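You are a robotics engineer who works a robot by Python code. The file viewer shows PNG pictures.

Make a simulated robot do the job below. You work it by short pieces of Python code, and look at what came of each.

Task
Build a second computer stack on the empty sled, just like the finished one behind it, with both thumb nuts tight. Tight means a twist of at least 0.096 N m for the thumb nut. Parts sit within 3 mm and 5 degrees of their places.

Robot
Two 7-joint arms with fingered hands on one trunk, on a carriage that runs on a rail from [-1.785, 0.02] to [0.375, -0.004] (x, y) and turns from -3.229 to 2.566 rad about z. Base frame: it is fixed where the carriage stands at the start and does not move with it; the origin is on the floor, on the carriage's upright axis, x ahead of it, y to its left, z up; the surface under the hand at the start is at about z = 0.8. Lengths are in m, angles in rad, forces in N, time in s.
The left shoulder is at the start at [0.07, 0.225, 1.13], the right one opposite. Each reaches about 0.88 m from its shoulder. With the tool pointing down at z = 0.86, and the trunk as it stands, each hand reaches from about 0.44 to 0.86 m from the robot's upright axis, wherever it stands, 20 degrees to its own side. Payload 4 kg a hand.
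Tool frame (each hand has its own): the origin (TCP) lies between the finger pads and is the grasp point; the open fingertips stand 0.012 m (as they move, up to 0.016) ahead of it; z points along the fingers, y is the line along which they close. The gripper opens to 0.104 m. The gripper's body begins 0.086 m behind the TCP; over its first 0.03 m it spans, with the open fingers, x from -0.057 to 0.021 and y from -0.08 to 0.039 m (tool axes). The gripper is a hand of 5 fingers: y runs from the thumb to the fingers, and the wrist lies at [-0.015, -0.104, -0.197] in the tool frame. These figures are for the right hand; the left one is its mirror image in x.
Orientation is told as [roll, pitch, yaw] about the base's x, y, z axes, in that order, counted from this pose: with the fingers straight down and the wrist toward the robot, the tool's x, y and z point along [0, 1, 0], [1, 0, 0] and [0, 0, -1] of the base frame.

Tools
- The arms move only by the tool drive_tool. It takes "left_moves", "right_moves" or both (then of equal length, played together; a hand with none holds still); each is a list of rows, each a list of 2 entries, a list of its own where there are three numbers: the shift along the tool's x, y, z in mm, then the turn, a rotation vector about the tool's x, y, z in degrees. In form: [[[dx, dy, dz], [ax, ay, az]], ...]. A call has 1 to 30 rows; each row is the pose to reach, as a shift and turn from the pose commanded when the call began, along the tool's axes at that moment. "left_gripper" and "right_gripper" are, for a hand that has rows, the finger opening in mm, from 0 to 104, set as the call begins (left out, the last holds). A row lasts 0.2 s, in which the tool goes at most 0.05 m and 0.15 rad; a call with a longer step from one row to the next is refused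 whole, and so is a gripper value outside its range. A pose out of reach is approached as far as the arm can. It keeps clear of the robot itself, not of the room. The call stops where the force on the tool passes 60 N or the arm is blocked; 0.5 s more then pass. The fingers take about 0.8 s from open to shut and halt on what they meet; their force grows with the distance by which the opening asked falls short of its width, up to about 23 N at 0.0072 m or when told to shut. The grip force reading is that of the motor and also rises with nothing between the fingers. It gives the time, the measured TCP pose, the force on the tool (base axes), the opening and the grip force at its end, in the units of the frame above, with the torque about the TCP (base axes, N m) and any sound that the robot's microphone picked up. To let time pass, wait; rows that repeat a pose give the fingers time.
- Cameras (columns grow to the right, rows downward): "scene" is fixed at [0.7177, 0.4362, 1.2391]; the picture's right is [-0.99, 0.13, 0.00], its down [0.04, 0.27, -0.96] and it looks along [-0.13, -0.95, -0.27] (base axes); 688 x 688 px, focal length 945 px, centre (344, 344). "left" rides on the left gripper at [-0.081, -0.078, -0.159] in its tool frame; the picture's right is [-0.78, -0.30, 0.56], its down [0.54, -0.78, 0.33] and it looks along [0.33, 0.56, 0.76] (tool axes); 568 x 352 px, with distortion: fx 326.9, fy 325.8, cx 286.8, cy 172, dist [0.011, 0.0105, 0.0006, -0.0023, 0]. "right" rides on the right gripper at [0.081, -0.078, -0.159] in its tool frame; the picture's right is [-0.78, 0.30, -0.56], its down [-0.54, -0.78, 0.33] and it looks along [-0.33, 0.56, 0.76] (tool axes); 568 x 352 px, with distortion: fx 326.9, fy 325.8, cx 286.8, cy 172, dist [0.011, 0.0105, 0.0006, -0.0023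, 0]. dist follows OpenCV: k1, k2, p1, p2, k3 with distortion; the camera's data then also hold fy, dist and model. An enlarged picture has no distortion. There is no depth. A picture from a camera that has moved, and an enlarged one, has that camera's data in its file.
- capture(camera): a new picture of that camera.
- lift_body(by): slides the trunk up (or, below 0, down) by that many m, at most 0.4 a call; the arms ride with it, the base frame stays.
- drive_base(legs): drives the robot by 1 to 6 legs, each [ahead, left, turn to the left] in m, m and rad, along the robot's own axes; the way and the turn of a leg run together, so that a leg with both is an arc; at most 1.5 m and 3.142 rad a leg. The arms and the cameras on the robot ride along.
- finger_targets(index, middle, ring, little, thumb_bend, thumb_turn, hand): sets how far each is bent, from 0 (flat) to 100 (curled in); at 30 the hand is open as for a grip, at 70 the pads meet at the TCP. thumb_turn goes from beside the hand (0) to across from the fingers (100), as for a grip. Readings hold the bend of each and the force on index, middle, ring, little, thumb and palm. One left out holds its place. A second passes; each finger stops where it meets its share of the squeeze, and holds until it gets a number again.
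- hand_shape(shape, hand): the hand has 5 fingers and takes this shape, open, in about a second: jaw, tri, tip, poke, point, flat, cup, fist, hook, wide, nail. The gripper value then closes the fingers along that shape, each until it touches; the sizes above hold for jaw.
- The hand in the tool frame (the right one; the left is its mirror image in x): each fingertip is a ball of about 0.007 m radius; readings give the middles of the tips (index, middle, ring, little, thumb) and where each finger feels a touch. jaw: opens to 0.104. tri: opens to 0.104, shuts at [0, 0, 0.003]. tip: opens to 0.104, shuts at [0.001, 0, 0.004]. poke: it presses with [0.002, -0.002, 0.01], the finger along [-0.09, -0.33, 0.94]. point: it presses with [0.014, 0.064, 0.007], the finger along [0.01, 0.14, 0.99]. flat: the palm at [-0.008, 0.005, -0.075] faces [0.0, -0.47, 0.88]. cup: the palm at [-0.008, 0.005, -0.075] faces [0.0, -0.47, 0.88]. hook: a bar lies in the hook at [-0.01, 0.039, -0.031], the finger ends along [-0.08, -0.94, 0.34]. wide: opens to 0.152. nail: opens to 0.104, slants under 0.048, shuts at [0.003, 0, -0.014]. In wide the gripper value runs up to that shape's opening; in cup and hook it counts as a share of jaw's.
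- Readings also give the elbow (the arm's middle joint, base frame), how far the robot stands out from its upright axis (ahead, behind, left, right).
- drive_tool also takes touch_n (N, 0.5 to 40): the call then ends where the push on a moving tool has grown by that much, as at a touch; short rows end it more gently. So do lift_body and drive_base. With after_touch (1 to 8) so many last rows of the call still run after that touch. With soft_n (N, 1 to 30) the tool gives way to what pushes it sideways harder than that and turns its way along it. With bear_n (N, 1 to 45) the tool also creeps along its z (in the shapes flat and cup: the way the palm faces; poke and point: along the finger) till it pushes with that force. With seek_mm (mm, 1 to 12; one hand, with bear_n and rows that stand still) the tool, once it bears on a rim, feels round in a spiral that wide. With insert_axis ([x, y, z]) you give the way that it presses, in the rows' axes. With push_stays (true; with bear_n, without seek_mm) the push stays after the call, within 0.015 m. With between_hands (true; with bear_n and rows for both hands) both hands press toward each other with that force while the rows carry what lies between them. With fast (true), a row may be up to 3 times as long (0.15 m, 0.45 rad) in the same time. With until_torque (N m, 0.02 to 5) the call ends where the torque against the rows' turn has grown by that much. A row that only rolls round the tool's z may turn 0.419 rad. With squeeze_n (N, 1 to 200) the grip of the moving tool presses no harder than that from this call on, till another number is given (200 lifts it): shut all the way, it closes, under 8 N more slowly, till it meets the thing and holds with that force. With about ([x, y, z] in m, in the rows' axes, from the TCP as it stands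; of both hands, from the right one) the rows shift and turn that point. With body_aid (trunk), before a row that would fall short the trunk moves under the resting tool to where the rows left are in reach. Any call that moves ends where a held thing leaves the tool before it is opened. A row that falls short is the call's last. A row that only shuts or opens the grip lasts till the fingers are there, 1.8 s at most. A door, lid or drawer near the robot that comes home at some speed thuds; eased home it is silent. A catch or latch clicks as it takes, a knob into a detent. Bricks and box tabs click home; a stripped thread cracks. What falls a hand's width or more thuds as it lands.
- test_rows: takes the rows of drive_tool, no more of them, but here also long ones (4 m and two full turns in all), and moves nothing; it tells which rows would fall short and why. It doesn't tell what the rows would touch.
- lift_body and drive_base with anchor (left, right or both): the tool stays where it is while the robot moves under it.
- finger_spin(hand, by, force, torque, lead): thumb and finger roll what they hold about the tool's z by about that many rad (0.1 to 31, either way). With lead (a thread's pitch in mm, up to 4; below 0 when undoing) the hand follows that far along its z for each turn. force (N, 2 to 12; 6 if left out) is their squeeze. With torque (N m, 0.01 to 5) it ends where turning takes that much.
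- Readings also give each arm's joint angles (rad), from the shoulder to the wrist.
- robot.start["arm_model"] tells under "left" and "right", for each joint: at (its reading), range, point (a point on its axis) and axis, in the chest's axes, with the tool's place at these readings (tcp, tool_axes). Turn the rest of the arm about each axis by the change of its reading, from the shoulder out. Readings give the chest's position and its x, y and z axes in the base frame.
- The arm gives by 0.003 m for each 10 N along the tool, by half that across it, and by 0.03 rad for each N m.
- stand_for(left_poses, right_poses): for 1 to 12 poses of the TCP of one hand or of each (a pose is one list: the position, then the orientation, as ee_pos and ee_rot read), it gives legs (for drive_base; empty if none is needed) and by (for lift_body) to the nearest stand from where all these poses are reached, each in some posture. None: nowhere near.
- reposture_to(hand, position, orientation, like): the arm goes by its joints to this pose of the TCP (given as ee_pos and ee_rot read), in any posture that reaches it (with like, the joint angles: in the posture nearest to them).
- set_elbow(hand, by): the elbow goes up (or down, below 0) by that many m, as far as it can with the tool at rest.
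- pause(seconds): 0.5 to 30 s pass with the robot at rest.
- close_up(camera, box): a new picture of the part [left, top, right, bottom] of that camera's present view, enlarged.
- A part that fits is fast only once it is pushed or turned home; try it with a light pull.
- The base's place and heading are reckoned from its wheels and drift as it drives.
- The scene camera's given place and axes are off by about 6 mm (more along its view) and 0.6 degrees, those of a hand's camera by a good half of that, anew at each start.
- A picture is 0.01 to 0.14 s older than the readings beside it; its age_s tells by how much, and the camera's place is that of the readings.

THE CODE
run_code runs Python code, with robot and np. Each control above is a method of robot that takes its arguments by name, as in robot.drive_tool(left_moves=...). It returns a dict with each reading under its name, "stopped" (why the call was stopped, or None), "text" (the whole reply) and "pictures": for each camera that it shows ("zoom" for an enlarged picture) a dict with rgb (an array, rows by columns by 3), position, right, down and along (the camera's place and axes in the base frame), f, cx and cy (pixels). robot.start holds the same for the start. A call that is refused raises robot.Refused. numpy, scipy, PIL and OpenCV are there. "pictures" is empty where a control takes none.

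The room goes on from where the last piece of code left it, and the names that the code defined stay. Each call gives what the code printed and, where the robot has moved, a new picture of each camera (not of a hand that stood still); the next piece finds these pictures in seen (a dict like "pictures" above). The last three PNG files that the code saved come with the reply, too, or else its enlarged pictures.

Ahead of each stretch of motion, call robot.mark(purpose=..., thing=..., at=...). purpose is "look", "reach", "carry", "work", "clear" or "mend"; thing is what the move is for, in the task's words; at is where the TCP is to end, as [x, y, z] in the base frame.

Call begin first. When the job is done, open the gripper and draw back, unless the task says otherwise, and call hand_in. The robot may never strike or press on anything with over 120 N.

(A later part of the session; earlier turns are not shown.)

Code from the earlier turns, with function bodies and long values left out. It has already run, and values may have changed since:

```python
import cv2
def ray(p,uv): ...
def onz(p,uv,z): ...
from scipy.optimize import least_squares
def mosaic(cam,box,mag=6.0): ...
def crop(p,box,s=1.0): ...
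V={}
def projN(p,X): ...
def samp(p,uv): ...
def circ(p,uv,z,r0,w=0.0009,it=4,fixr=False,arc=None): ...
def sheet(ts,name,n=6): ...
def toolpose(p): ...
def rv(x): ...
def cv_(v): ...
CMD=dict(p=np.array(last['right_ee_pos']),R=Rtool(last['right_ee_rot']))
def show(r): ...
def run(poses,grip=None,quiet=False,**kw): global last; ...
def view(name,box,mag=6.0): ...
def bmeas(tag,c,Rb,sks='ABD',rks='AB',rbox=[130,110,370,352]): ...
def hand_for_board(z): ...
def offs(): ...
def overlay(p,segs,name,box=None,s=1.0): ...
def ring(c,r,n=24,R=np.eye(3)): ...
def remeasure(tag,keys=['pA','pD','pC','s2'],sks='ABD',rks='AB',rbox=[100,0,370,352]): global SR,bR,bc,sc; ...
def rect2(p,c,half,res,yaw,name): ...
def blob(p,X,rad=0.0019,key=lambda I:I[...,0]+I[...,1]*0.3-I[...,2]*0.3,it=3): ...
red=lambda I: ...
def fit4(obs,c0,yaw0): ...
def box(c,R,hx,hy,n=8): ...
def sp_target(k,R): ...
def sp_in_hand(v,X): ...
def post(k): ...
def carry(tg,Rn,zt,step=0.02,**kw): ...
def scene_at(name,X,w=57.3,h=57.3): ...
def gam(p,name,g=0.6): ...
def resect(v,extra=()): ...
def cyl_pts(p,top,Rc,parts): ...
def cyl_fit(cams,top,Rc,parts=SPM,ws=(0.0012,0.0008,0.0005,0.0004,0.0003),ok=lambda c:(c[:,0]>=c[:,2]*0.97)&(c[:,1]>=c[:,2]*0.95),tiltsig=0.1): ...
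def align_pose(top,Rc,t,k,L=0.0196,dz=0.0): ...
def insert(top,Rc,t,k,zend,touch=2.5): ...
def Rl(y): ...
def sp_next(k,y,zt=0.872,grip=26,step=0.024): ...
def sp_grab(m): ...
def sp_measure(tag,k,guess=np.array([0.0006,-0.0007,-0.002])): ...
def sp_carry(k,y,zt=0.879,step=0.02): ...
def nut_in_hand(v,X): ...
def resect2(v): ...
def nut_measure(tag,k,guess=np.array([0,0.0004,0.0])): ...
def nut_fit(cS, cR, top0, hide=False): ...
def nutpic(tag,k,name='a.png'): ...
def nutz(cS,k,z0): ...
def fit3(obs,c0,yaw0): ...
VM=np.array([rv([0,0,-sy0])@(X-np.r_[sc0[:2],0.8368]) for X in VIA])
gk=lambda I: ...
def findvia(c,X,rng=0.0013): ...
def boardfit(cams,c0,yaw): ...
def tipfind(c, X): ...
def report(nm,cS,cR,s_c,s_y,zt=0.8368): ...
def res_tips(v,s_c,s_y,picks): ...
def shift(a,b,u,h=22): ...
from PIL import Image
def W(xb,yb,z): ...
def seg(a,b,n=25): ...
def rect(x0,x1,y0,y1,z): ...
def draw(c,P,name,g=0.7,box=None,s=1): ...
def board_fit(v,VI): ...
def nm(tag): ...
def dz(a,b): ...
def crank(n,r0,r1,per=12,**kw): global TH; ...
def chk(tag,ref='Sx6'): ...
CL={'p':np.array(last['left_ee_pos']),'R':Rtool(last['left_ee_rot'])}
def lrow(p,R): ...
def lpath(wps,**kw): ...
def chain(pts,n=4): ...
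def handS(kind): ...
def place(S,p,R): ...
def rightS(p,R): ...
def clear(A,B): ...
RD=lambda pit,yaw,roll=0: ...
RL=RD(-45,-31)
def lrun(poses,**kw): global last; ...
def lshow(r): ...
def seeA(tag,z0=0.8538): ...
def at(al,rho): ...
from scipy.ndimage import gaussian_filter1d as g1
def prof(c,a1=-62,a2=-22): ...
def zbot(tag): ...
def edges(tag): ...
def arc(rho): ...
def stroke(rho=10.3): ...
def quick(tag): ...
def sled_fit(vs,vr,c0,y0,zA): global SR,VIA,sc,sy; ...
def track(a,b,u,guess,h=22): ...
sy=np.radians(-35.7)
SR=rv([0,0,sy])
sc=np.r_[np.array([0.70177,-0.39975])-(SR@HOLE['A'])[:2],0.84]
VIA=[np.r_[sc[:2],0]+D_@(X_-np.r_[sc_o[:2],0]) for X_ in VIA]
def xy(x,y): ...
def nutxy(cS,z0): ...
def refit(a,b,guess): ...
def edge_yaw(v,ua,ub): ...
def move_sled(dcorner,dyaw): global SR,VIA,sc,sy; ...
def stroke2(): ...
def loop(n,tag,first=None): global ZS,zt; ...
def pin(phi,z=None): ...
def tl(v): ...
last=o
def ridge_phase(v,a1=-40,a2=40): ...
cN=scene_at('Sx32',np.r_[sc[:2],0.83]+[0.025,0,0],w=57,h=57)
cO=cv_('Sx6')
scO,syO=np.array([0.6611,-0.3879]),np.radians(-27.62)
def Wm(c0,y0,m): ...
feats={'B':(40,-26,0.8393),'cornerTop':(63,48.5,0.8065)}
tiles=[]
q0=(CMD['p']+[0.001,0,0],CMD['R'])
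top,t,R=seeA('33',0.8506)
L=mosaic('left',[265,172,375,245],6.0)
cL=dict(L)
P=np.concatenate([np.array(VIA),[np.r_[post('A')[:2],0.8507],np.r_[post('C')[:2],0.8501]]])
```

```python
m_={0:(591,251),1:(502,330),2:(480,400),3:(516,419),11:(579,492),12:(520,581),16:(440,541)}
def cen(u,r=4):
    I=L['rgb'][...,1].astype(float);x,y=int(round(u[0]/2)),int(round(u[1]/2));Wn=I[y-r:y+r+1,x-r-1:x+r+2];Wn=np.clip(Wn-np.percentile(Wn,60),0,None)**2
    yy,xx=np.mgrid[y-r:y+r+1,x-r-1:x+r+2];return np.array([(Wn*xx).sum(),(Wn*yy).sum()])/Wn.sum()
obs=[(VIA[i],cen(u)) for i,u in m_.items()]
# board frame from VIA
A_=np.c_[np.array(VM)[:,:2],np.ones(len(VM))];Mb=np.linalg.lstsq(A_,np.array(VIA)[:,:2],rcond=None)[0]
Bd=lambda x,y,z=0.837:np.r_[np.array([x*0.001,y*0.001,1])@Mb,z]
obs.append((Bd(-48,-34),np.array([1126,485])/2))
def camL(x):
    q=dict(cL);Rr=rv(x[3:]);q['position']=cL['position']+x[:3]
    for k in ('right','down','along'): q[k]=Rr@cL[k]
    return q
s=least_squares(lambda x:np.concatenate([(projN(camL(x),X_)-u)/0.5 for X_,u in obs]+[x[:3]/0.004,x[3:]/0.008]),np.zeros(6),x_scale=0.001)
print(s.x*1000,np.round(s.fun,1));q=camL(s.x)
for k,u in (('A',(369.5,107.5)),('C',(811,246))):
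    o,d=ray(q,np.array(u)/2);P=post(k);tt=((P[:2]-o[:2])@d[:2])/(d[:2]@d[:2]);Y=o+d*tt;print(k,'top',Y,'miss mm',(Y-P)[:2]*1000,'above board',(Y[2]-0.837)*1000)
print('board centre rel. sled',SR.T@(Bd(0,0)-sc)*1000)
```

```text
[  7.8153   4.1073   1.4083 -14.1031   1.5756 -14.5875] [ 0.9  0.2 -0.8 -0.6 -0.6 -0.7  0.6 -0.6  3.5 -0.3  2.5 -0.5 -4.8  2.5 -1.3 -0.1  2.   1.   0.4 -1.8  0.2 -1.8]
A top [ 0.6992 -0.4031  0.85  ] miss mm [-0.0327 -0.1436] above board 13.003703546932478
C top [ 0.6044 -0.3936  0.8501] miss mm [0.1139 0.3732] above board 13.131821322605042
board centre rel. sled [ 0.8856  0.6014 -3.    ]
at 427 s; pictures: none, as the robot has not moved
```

```python
cB=scene_at('Sx34',np.r_[sc[:2],0.83]+[0.03,0,0],w=57,h=57)
l0=CL['p'].copy();lp=[(l0+[0,0,z],RL) for z in (0.003,0.006,0.009,0.013,0.018,0.021)]
p0=CMD['p'].copy();rp=[(p0+np.array([-0.0012,0.0018,0.0015])*s,CMD['R']) for s in (0.25,0.5,0.75,1,1,1)]
robot.mark(purpose='clear',thing='the stack on the sled',at=(np.array(last['left_ee_pos'])+[0,0,0.014]).tolist())
r=run(rp,grip=31,left_moves=[lrow(*q) for q in lp]);CL['p']=lp[-1][0];lshow(r)
cA=scene_at('Sx35',np.r_[sc[:2],0.83]+[0.03,0,0],w=57,h=57)
for k,m in {'board corner':(46.5,32.5,0.837),'pins':(0,25,0.841),'cap':(16,-4.5,0.852),'post B':(40,-26,0.8393),'nut':(46,29,0.846),'green corner':(47,33,0.8125),'plate':(60,47,0.805),'spacer':(42,30,0.816)}.items():
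    print(k,shift(cB,cA,projN(cB,W(*m)),h=16))
top,t,R=seeA('35',0.8506);print('true-cmd in tool',R.T@(t-CMD['p'])*1000)
```

```text
t 429.0 stopped: None | pos [0.698, -0.4011, 0.8515] rot deg [ -0.17  -0.06 -70.36] | cmd [ 0.6982 -0.4009  0.8523] [  0.     0.   -70.46]
  F [0.1, 0.2, -1.3] T [0.0, 0.01, 0.0] gap 0.0328 grip 0.0 ff [0.0, 0.1, 0.0, 0.0, 0.0, 0.1] bend [58.0, 93.0, 95.0, 96.0, 56.0, 100.0]
  tips [[-0.0004, 0.0216, 0.0041], [-0.0088, -0.0052, -0.047], [-0.0257, -0.0071, -0.0557], [-0.0356, -0.0079, -0.0626], [0.0, -0.0242, 0.0014]] 
  q [1.494, 0.328, -1.731, 1.463, 0.902, -1.585, 1.909] elbow [0.3843, -0.4749, 1.1109] chest [0.1965, -0.0037, 1.1383]
  >> ["left joints allow a turn about the tool's z of: [2.094, -1.047]", "right joints allow a turn about the tool's z of: [1.396, -2.967]", 'heard: pop']
t 429.0 stopped: None | Lpos [0.6288, -0.368, 0.8494] [  0.  -44.9 -31. ] cmd [ 0.6302 -0.37    0.8695] F [-0.4, -0.1, -0.1] ff [0.0, 0.0, 0.0, 0.0, 0.0, 0.0] tip [-0.0027, -0.0053, 0.0011] touch None q [1.229, 0.038, -1.929, 1.689, -0.209, -1.702, 1.902] elbow [0.6416, -0.0102, 1.0195] | R [0.698, -0.4011, 0.8515] [0.1, 0.2, -1.3] ['heard: pop']
board corner [0.3400000035762787, 0.4699999988079071]
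pins [0.4699999988079071, 0.3400000035762787]
cap None
post B [-1.0199999809265137, 0.05000000074505806]
nut [0.009999999776482582, -0.009999999776482582]
green corner [0.05999999865889549, 0.07000000029802322]
plate [0.11999999731779099, 0.03999999910593033]
spacer [0.18000000715255737, 0.25999999046325684]
resect 6 [  0.6595   0.2191   0.2896  -0.264   -0.4115 -10.2912] rms 0.041434831605070256
nut top [ 0.6994 -0.4038  0.8503] -post mm [ 0.1207 -0.8279] tilt [-0.8399  0.2223] tool [ 0.6982 -0.4005  0.8519] in tool [0.     0.0035 0.0016]
true-cmd in tool [ 0.0546 -0.4136  0.3784]
at 429 s; pictures: scene, right, left, a.png, b.png, c.png
```

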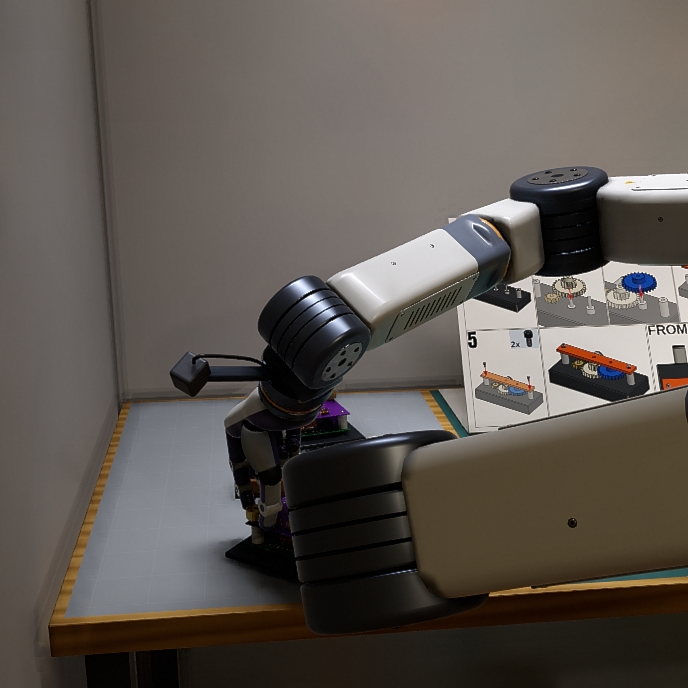

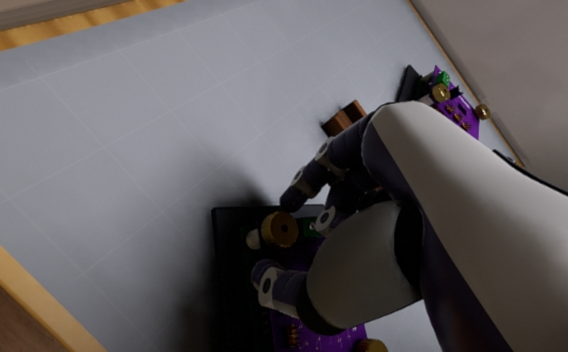

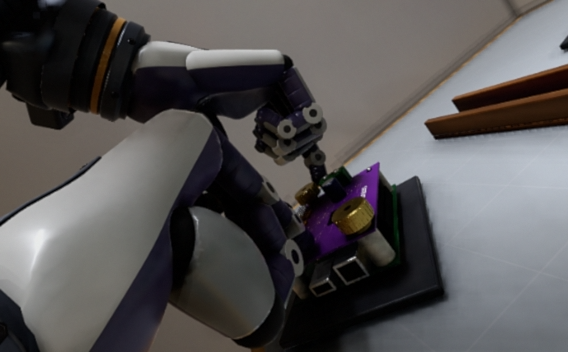

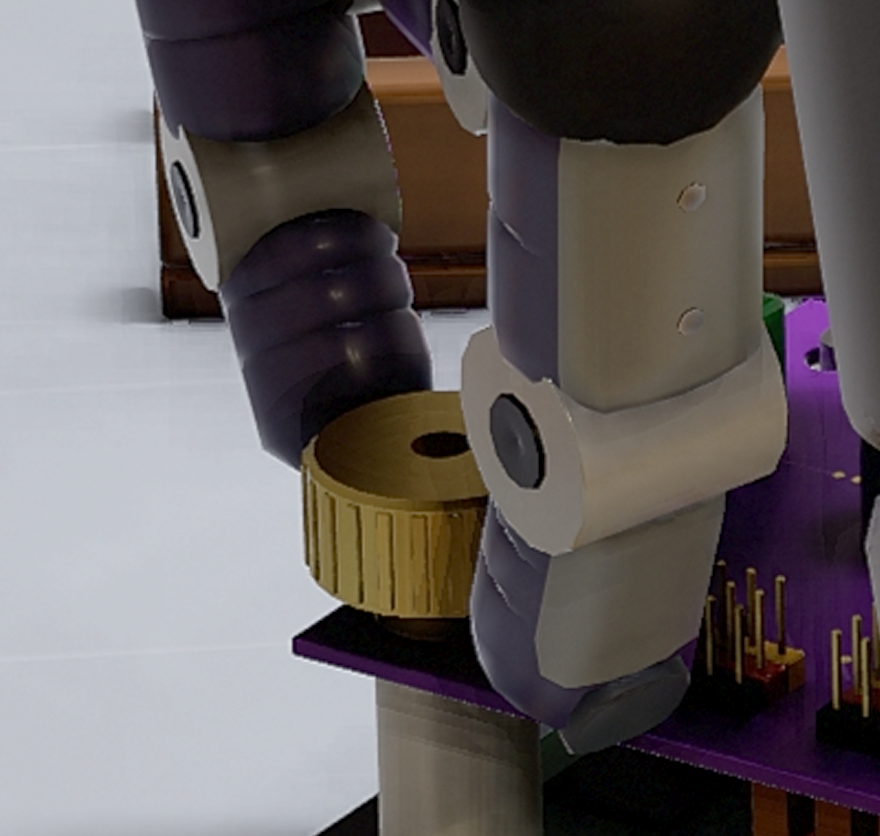

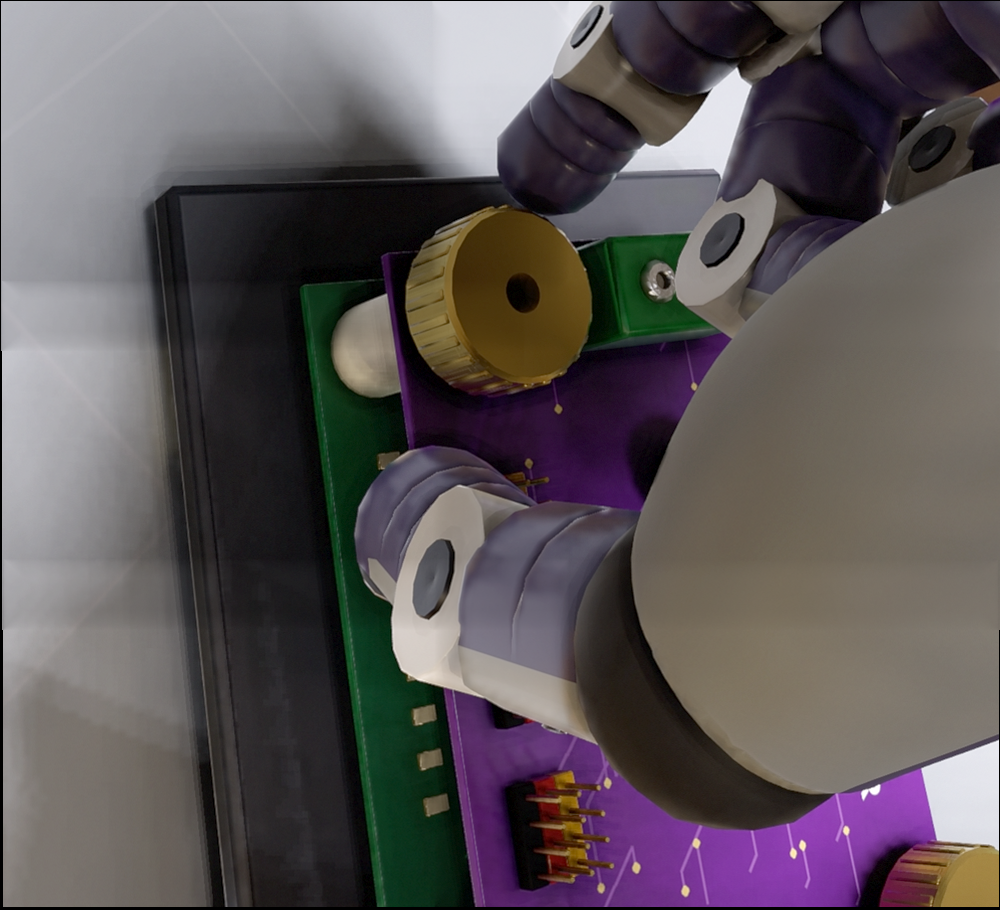

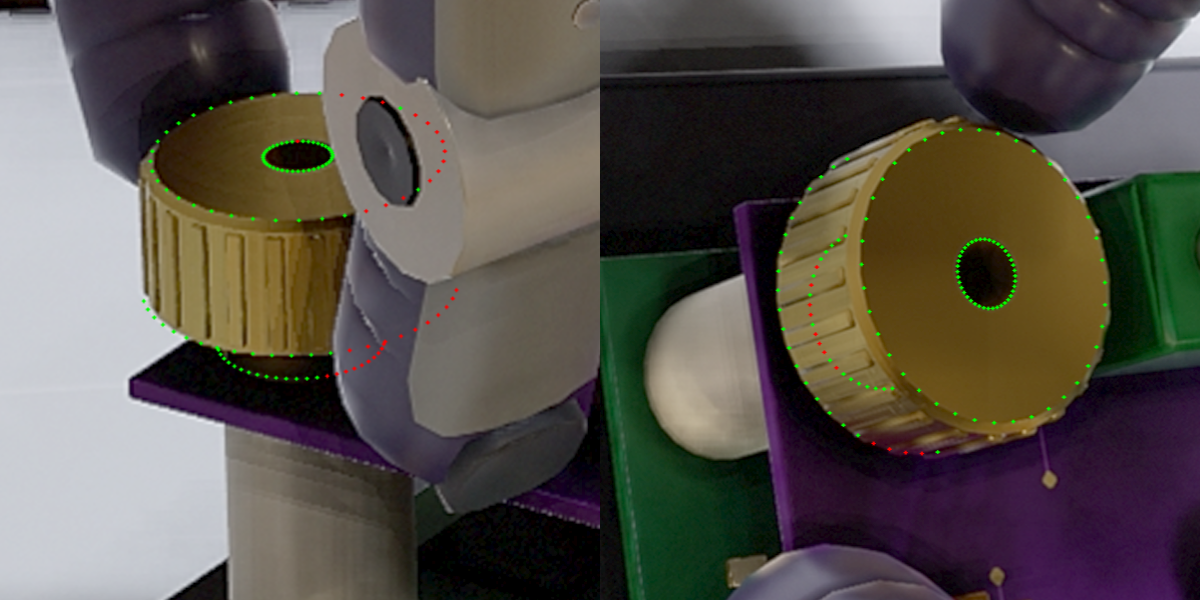

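```python
CMD['p']=np.r_[post('A')[:2],0.8520]-np.r_[(R@[0.0,0.0034,0])[:2],0]
EO=0.0003;ZP=0.8512
robot.mark(purpose='work',thing='second thumb nut',at=pin(-46)[0].tolist())
r=run([pin(-30),pin(-29)],grip=26,quiet=True)
view('Ra36',[220,190,340,290],6.0);print(nut_in_hand('Ra36',np.r_[post('A')[:2],0.8506]),r['right_ee_pos'],r['right_fingertips'][0],r['right_fingertips'][4])
gam(V['Ra36'],'b.png',0.6)
```

```text
nut top [ 0.6989 -0.4035  0.8506] r 2.26 in tool [-0.0004 -0.0011 -0.0002]
[-0.0004 -0.0011 -0.0002] [0.7, -0.4048, 0.8501] [0.001, 0.0202, 0.0037] [0.0007, -0.022, 0.0036]
at 430 s; pictures: scene, right, c.png, b.png
```

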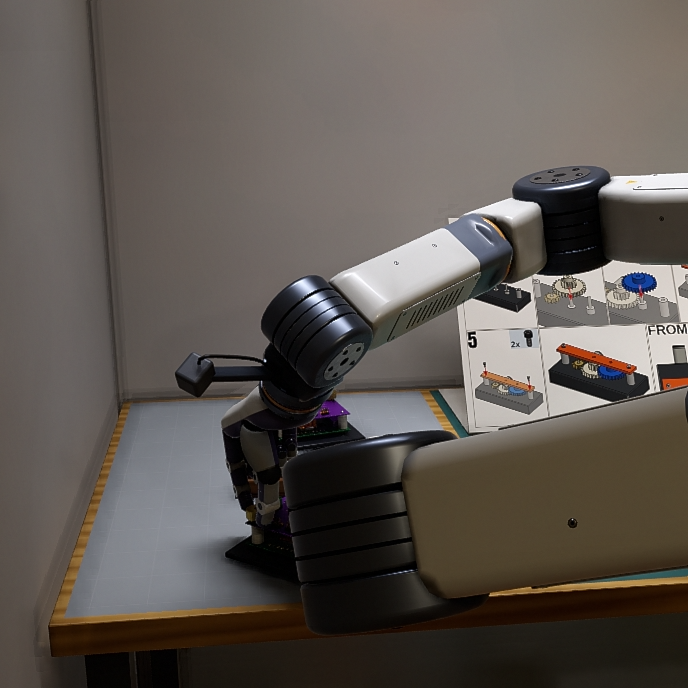

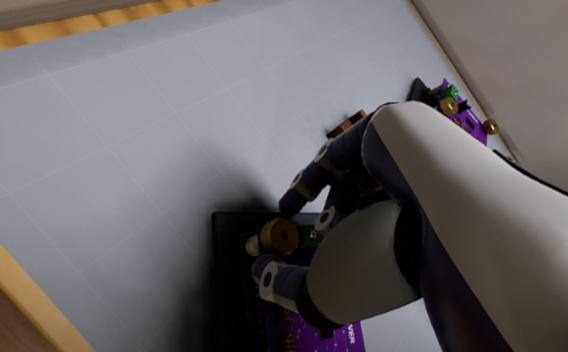

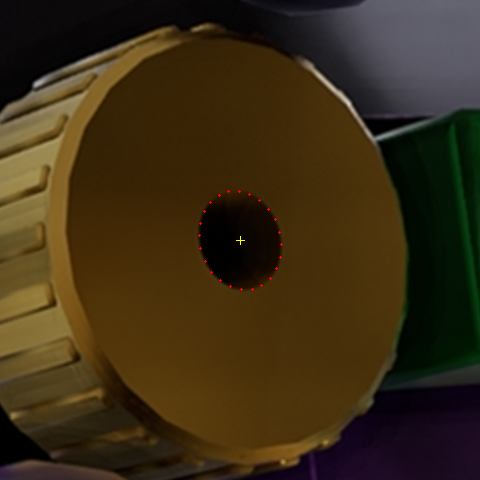

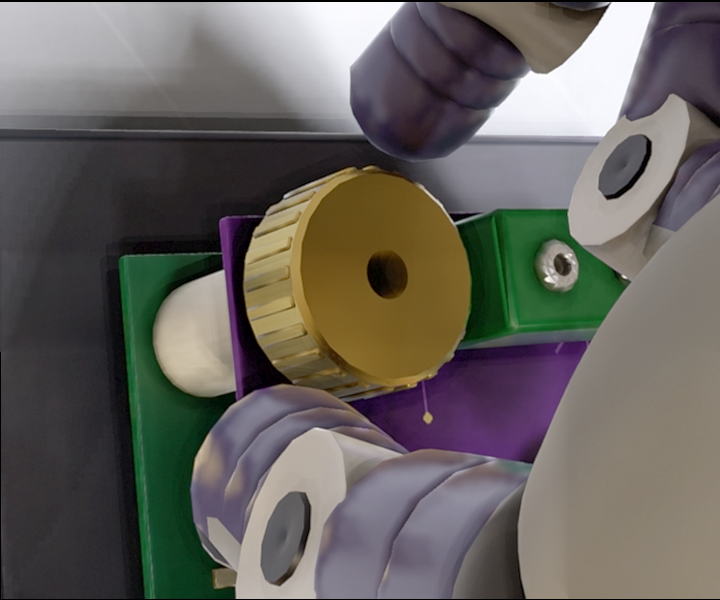

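```python
CMD['p']=CMD['p']+CMD['R']@np.array([0,0.0006,0])
def ridge_phase(v,a1=-45,a2=15):
    c=cv_(v);t,R=toolpose(V[v]);best=None
    for gx in (-0.004,-0.002,0,0.002):
        for gy in (-0.002,0,0.002):
            Y=t+R@[gx,gy,t[2]-0.8505];s=samp(c,projN(c,Y+ring([0,0,0],0.0012,12))).mean()
            if best is None or s<best[0]: best=(s,Y)
    u=circ(c,projN(c,best[1]),0.8505,0.0022,w=0.0016,it=7)[0];X=onz(c,u,0.8505)
    a0=np.arctan2(*(c['position']-X)[[1,0]]);an=np.degrees(a0)+np.arange(a1,a2,0.25);zs=np.linspace(-0.0075,-0.0025,12)
    Q=X+np.stack(np.broadcast_arrays(0.01*np.cos(np.radians(an))[None,:],0.01*np.sin(np.radians(an))[None,:],zs[:,None]),-1)
    I=np.log(samp(c,projN(c,Q))[...,:2].mean((0,2))+8);G=np.abs(g1(I,1.5,order=1));G-=G.mean();z=(G*np.exp(1j*24*np.radians(an))).sum()
    return round(float(np.degrees(np.angle(z))/24%15),1),round(float(abs(z)),1),np.round(R.T@(X-t)*1000,1)
print(ridge_phase('Ra36'))
r=run([pin(-29)]*3,grip=6,squeeze_n=14)
view('Ra37',[220,190,340,290],6.0);print(ridge_phase('Ra37'))
if np.hypot(*r['right_contact_force'][:2])<4:
    r=run([pin(-29)]*2+[pin(a) for a in (-31,-34,-37,-40,-43,-46)],bear_n=6,until_torque=0.15)
    view('Ra38',[220,190,340,290],6.0);print(ridge_phase('Ra38'))
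    sheet([tl('Ra37'),tl('Ra38')],'b.png',2)
cS=scene_at('Sa38',post('A')+[0,0,0.008]);gam(crop(cS,[144,154,544,534],2.2),'a.png',0.7)
cB=scene_at('Sx38',np.r_[sc[:2],0.83]+[0.03,0,0],w=57,h=57);print('plate',shift(cA,cB,projN(cA,W(60,47,0.805)),h=16))
```

```text
(5.4, 1.9, array([-0.5, -1. , -0.1]))
t 431.3 stopped: None | pos [0.6982, -0.4037, 0.8498] rot deg [ -0.11   0.06 -67.61] | cmd [ 0.6994 -0.4027  0.8512] [  0.     0.   -67.46]
  F [0.6, -0.8, 0.3] T [0.02, 0.0, 0.03] gap 0.0176 grip 6.5 ff [5.7, 0.1, 0.0, 0.0, 5.0, 0.1] bend [64.0, 98.0, 100.0, 100.0, 63.0, 100.0]
  tips [[-0.0004, 0.0154, 0.0035], [-0.0094, -0.0028, -0.0553], [-0.0255, -0.0067, -0.0643], [-0.0357, -0.0077, -0.0693], [0.0007, -0.0156, 0.0032]] 
  q [1.494, 0.344, -1.735, 1.473, 0.89, -1.548, 1.866] elbow [0.3796, -0.4763, 1.1109] chest [0.1967, -0.0038, 1.1383]
  >> ['right_mean force: [0.94, -0.34, 0.01]', 'right_touch: [[0.0011, 0.0094, 0.0038], -, -, -, [-0.0002, -0.0092, 0.0033]]', "right joints allow a turn about the tool's z of: [1.396, -2.967]", 'heard: pop']
(4.9, 2.0, array([-0.3, -0.1, -0.5]))
t 433.3 stopped: None | pos [0.7008, -0.4029, 0.8474] rot deg [  0.23  -0.23 -84.34] | cmd [ 0.6995 -0.4028  0.8512] [  0.     0.   -84.46]
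  F [1.5, -0.5, 6.5] T [-0.02, -0.03, 0.12] gap 0.0175 grip 14.0 ff [16.6, 0.1, 0.0, 0.1, 14.1, 0.0] bend [65.0, 100.0, 100.0, 100.0, 63.0, 100.0]
  tips [[0.0011, 0.0135, 0.003], [-0.0093, -0.0018, -0.0583], [-0.0245, -0.0039, -0.066], [-0.0371, -0.005, -0.0698], [-0.0029, -0.0152, 0.0025]] 
  q [1.459, 0.251, -1.689, 1.333, 0.923, -1.709, 2.056] elbow [0.4013, -0.4546, 1.099] chest [0.1963, -0.0032, 1.1383]
  >> ['right_touch: [[-0.0006, 0.0098, 0.005], -, -, -, [-0.0034, -0.0101, 0.0013]]', "right joints allow a turn about the tool's z of: [1.222, -3.316]", 'heard: snap']
(5.2, 2.5, array([-1.6, -0.1, -2.7]))
plate [0.11999999731779099, 0.05000000074505806]
at 433 s; pictures: scene, right, b.png, a.png
```

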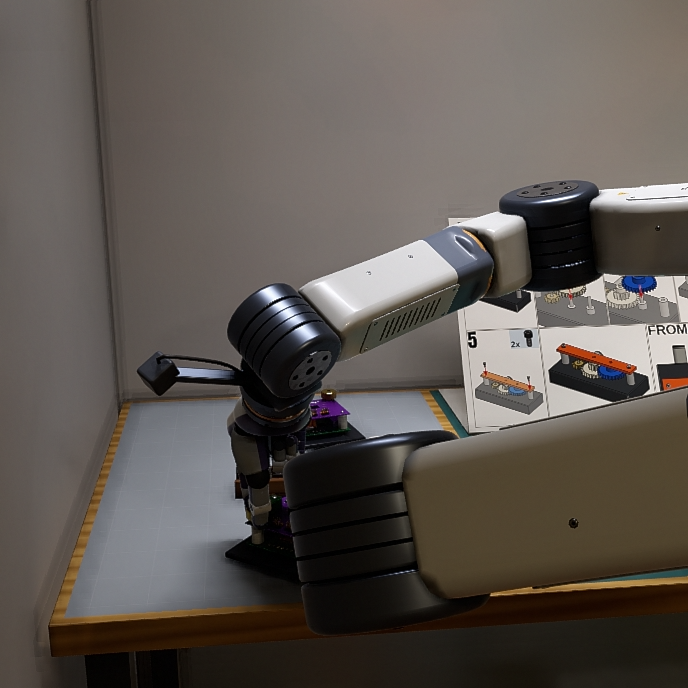

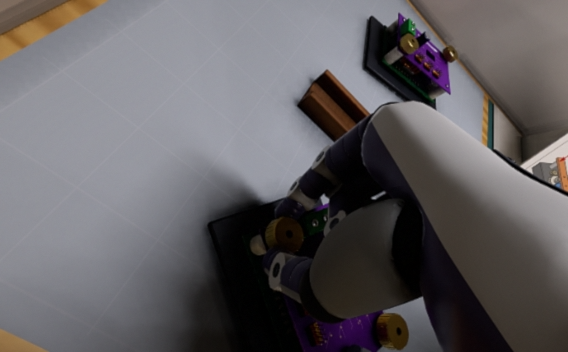

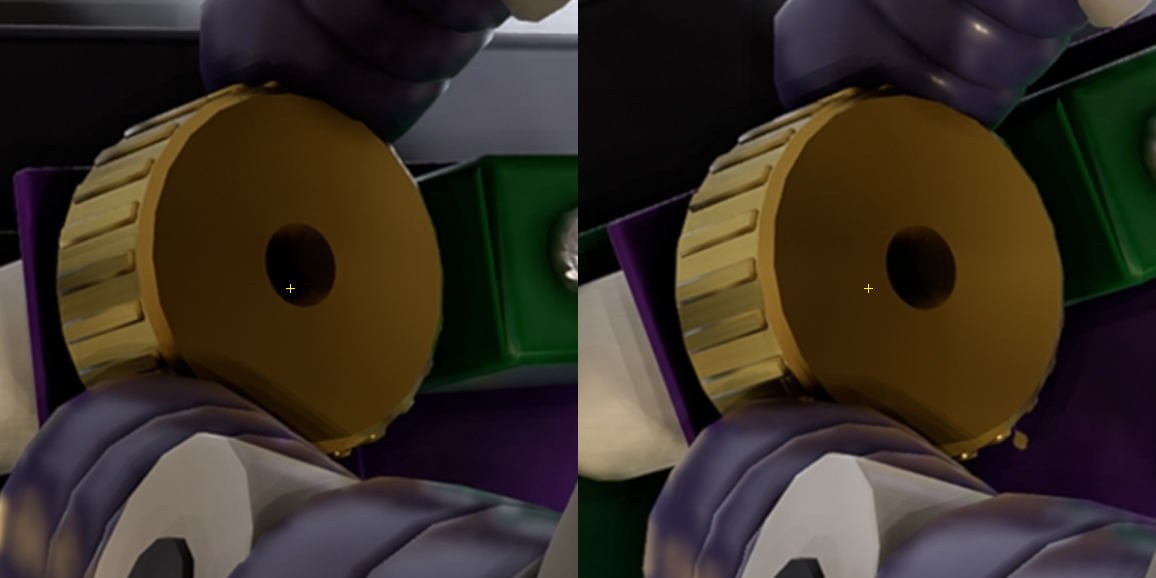

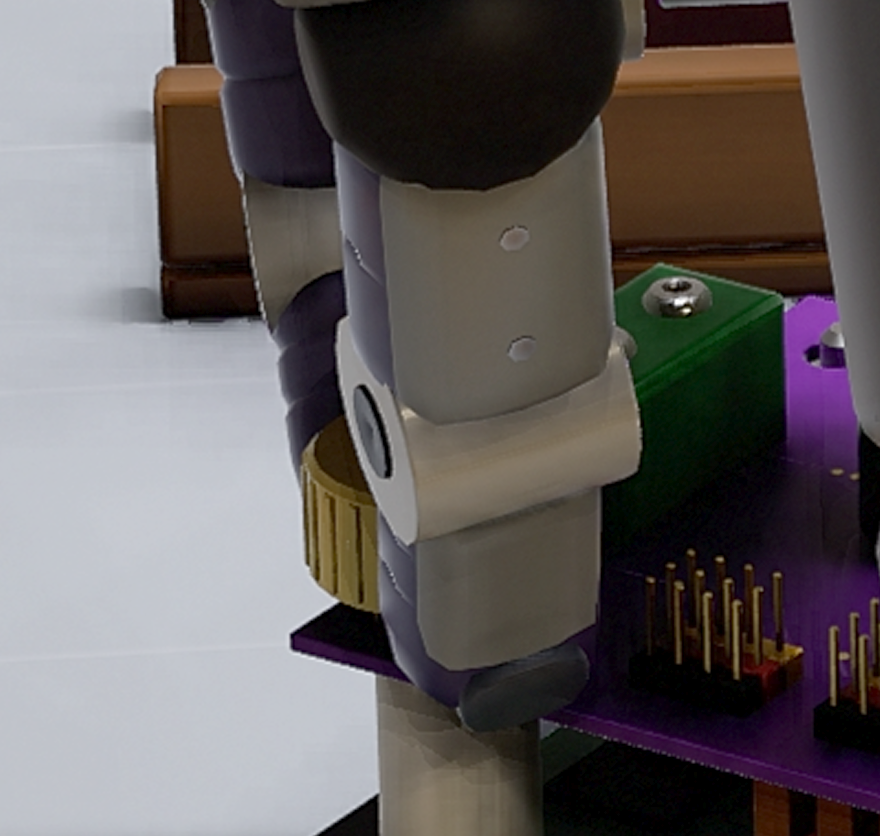

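```python
CMD['p'][2]=0.8462
robot.mark(purpose='work',thing='second thumb nut',at=pin(-33,0.8535)[0].tolist())
r=run([pin(-43,0.8480),pin(-40,0.8490)],quiet=True);print(r['right_ee_pos'],r['right_contact_force'],r['right_torque'],[l for l in r['text'].split('\n') if 'heard' in l])
r=run([pin(-39,0.8505),pin(-35,0.8530),pin(-31,0.8538)],grip=26)
view('Ra39',[220,190,340,290],6.0);print(ridge_phase('Ra39'));gam(V['Ra39'],'b.png',0.6)
cS=scene_at('Sa39',post('A')+[0,0,0.008]);gam(crop(cS,[144,154,544,534],2.2),'a.png',0.7)
for a in ('Sa33','Sa35','Sa38'): print(a,shift(cv_(a),cS,projN(cv_(a),W(47,33,0.837)),h=14))
```

```text
[0.6991, -0.4044, 0.8486] [1.1, -1.5, 1.7] [-0.06, -0.02, 0.05] ['heard: pop']
t 435.3 stopped: None | pos [0.7009, -0.4026, 0.8514] rot deg [ -0.06  -0.06 -69.39] | cmd [ 0.6994 -0.4027  0.8538] [  0.     0.   -69.46]
  F [-0.4, 0.2, 0.4] T [0.01, -0.01, 0.05] gap 0.0269 grip 0.1 ff [0.1, 0.0, 0.1, 0.0, 0.1, 0.0] bend [61.0, 98.0, 100.0, 100.0, 59.0, 100.0]
  tips [[0.0001, 0.0195, 0.0039], [-0.0095, -0.0034, -0.0535], [-0.0245, -0.0055, -0.0635], [-0.0368, -0.007, -0.0676], [-0.0011, -0.0202, 0.0025]] 
  q [1.475, 0.333, -1.703, 1.456, 0.878, -1.585, 1.874] elbow [0.3798, -0.4763, 1.1063] chest [0.1968, -0.0037, 1.1383]
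  >> ["right joints allow a turn about the tool's z of: [1.396, -2.967]"]
(5.2, 1.9, array([-0.4, -0.6,  1. ]))
Sa33 [0.1899999976158142, 0.4099999964237213]
Sa35 [-0.10999999940395355, -0.09000000357627869]
Sa38 [0.029999999329447746, 0.23000000417232513]
at 436 s; pictures: scene, right, b.png, a.png
```

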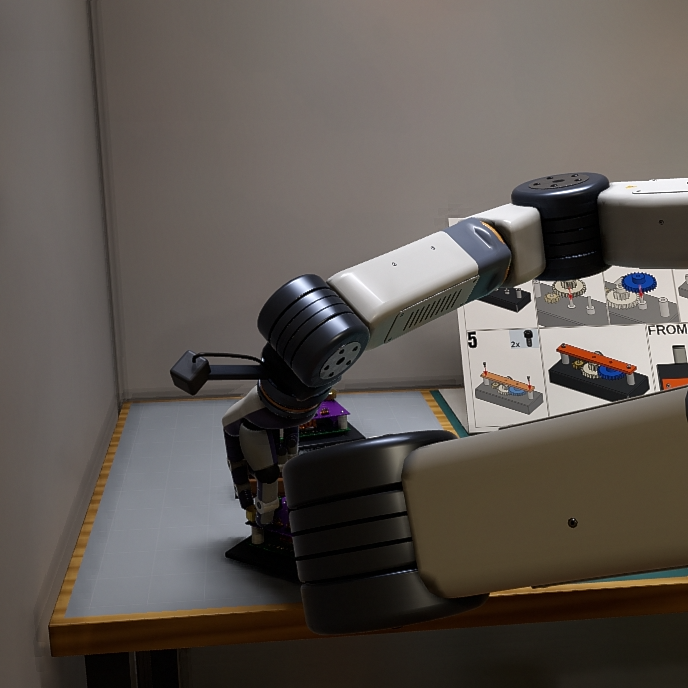

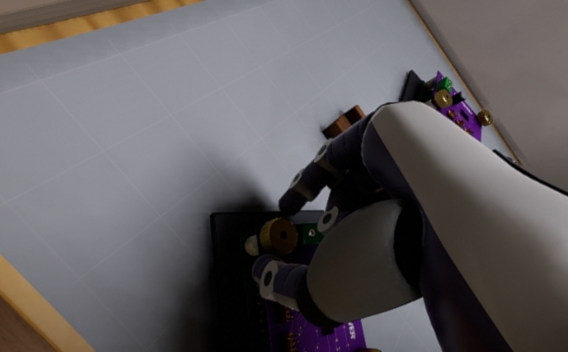

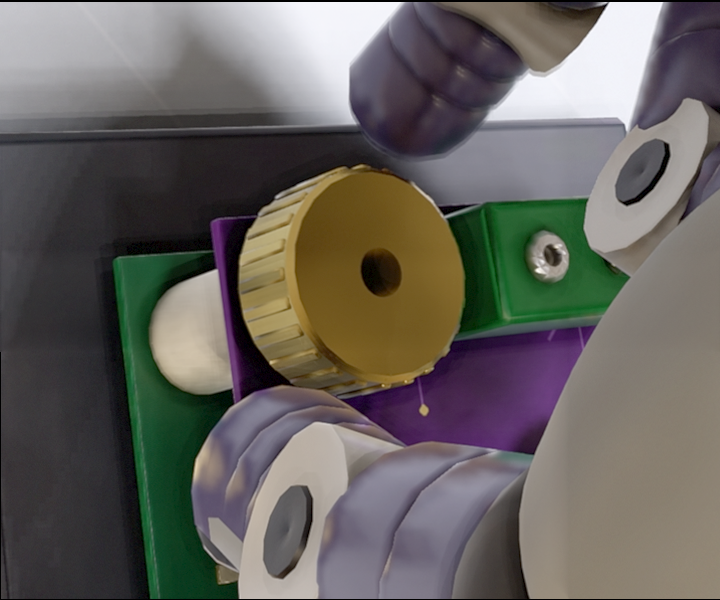

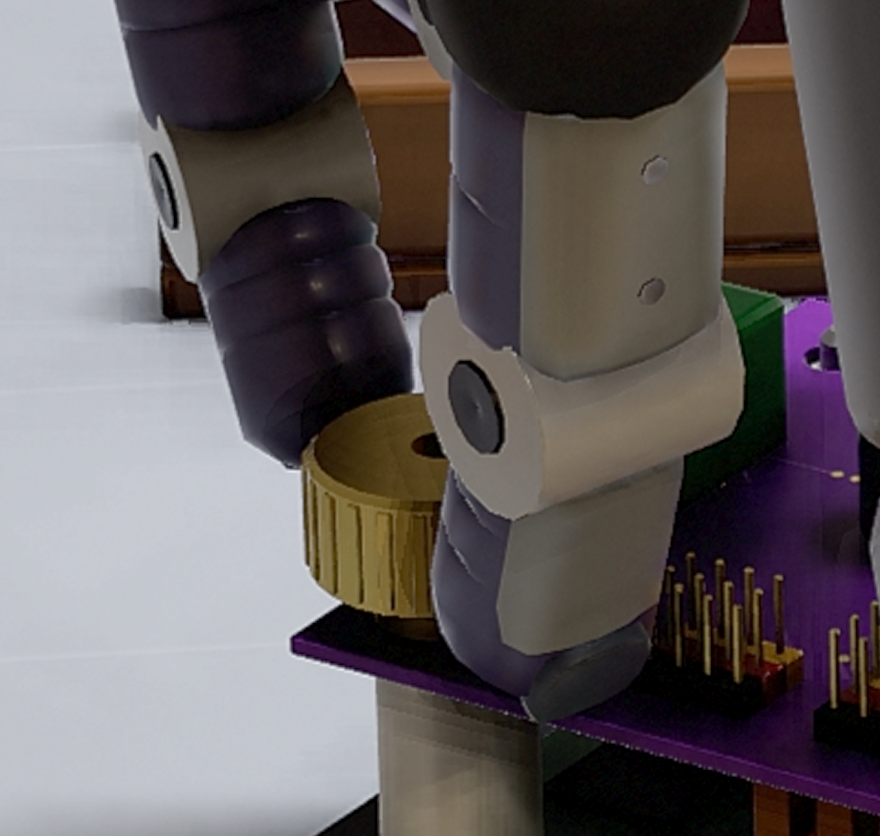

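```python
CMD['p']=CMD['p']+CMD['R']@np.array([0,0.0002,0])
ZP=0.8541
r=run([pin(-31)]*4,grip=4,squeeze_n=15)
view('Ra40',[220,190,340,290],6.0);print(ridge_phase('Ra40'))
if np.hypot(*r['right_contact_force'][:2])<4:
    r=run([pin(a) for a in (-31,-33,-36,-39,-42,-45,-47)],bear_n=4,until_torque=0.16)
    view('Ra41',[220,190,340,290],6.0);print(ridge_phase('Ra41'))
    sheet([tl('Ra40'),tl('Ra41')],'b.png',2)
cS=scene_at('Sa41',post('A')+[0,0,0.008]);gam(crop(cS,[144,154,544,534],2.2),'a.png',0.7)
cB=scene_at('Sx41',np.r_[sc[:2],0.83]+[0.03,0,0],w=57,h=57);print('plate',shift(cA,cB,projN(cA,W(60,47,0.805)),h=16),'board corner',shift(cv_('Sa39'),cS,projN(cv_('Sa39'),W(47,33,0.837)),h=14))
```

```text
t 438.2 stopped: None | pos [0.6996, -0.4026, 0.8525] rot deg [ -0.17   0.06 -69.5 ] | cmd [ 0.6994 -0.4027  0.8541] [  0.     0.   -69.46]
  F [-0.7, 1.3, -2.4] T [0.0, 0.0, -0.05] gap 0.0157 grip 15.1 ff [13.5, 0.1, 0.0, 0.1, 14.2, 0.1] bend [65.0, 100.0, 100.0, 100.0, 64.0, 100.0]
  tips [[0.0003, 0.0142, 0.0045], [-0.0074, -0.0029, -0.0585], [-0.0249, -0.005, -0.0648], [-0.036, -0.0059, -0.0703], [-0.0002, -0.0144, 0.0034]] 
  q [1.475, 0.335, -1.702, 1.459, 0.878, -1.588, 1.876] elbow [0.3826, -0.4753, 1.1039] chest [0.1969, -0.004, 1.1382]
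  >> ['right_mean force: [-0.16, 0.68, -0.08]', 'right_touch: [[0.0002, 0.0093, 0.0037], -, -, -, [0.0005, -0.0107, 0.003]]', "right joints allow a turn about the tool's z of: [1.396, -2.967]"]
(5.0, 1.9, array([-0.9,  0. ,  2. ]))
t 442.4 stopped: None | pos [0.7019, -0.4039, 0.8513] rot deg [  0.    -0.11 -85.43] | cmd [ 0.6995 -0.4028  0.8541] [  0.     0.   -85.46]
  F [0.7, 0.8, 3.6] T [-0.02, -0.03, 0.11] gap 0.0148 grip 14.8 ff [14.9, 0.1, 0.0, 0.1, 15.4, 0.0] bend [65.0, 100.0, 100.0, 100.0, 64.0, 100.0]
  tips [[0.0008, 0.013, 0.0034], [-0.0074, -0.0029, -0.0585], [-0.0255, -0.0043, -0.0651], [-0.0364, -0.0067, -0.0699], [-0.0036, -0.0156, 0.0033]] 
  q [1.443, 0.25, -1.658, 1.325, 0.908, -1.733, 2.051] elbow [0.3991, -0.4565, 1.097] chest [0.1964, -0.0034, 1.1383]
  >> ['right_touch: [[-0.0001, 0.0089, 0.0029], -, -, -, [-0.0021, -0.0104, 0.0035]]', "right joints allow a turn about the tool's z of: [1.222, -3.316]"]
(8.8, 0.4, array([-1.5,  0.7,  0. ]))
plate [0.12999999523162842, 0.009999999776482582] board corner [0.09000000357627869, -0.38999998569488525]
at 446 s; pictures: scene, right, b.png, a.png
```

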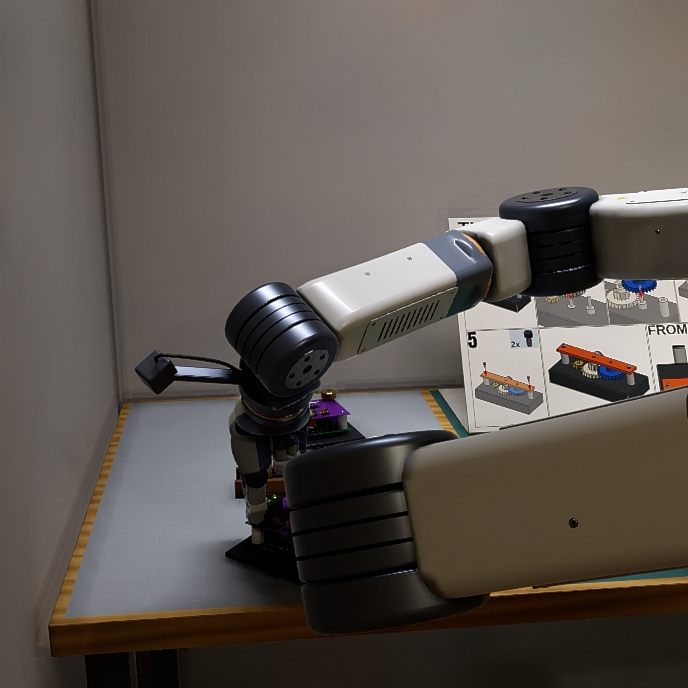

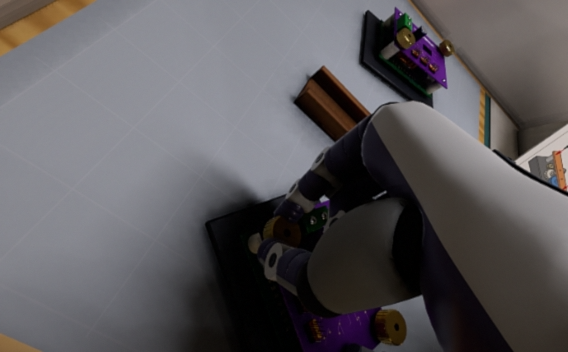

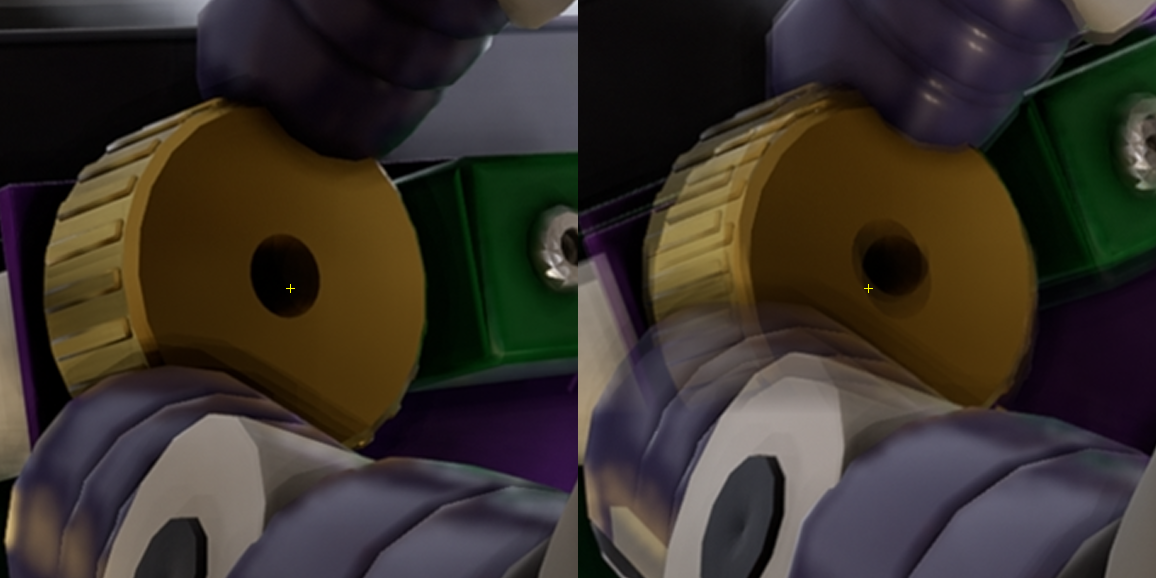

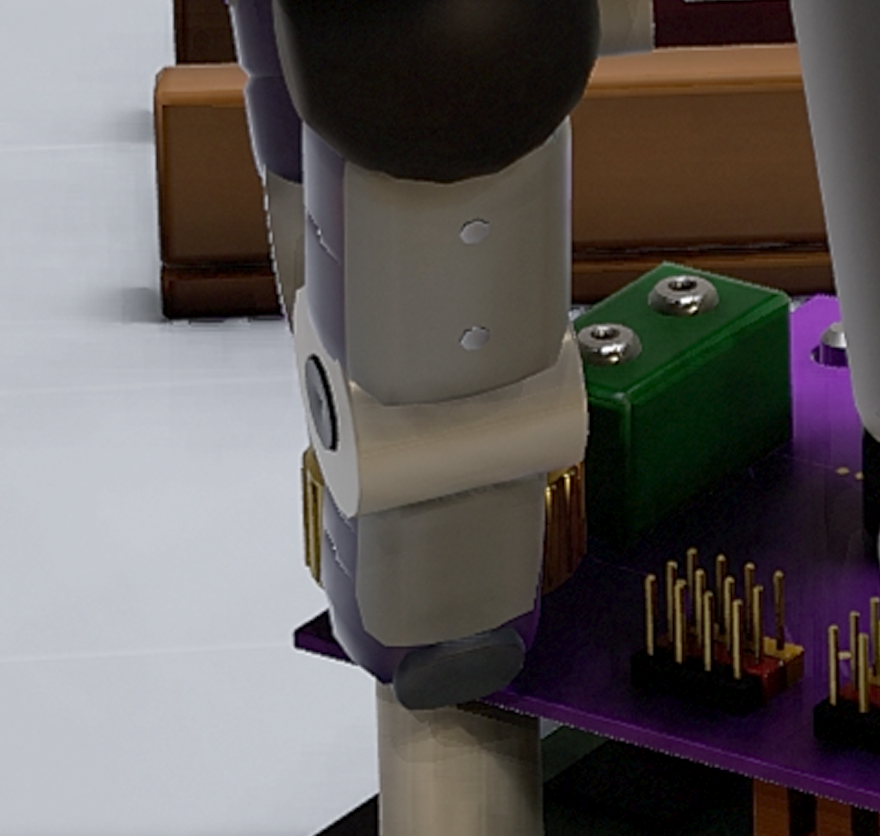

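```python
o=robot.pause(seconds=0.5);last=o;show(o)
view('Ra42',[220,190,340,290],6.0);print(ridge_phase('Ra42',-50,-5),ridge_phase('Ra40',-50,-5),ridge_phase('Ra38',-50,-5))
sheet([tl('Ra38'),tl('Ra42')],'b.png',2)
L2=mosaic('left',[275,165,370,224],6.0);gam(crop(L2,[0,0,568,352],2),'a.png',0.55)
```

```text
t 450.8 stopped: None | pos [0.6993, -0.4025, 0.8487] rot deg [ -0.06  -0.06 -85.54] | cmd [ 0.6995 -0.4028  0.8541] [  0.     0.   -85.46]
  F [-0.6, 0.2, 3.0] T [-0.01, 0.02, -0.03] gap 0.0122 grip 15.3 ff [11.9, 0.1, 0.0, 0.0, 12.4, 0.0] bend [67.0, 100.0, 100.0, 100.0, 66.0, 100.0]
  tips [[0.0012, 0.0108, 0.0026], [-0.0074, -0.0029, -0.0585], [-0.0255, -0.0043, -0.0651], [-0.0357, -0.0054, -0.0701], [0.0007, -0.0107, 0.0027]] 
  q [1.442, 0.25, -1.658, 1.326, 0.909, -1.735, 2.054] elbow [0.401, -0.4548, 1.0933] chest [0.1962, -0.0034, 1.1383]
  >> ['right_mean force: [0.14, 0.59, 3.24]', 'right_touch: [[0.0006, 0.0104, 0.0027], -, -, -, [0.0008, -0.0088, 0.0015]]']
(8.1, 2.3, array([-1.1,  0.5, -1.4])) (5.3, 2.0, array([-0.9,  0. ,  2. ])) (5.3, 2.4, array([-1.6, -0.1, -2.7]))
at 455 s; pictures: scene, b.png, a.png
```

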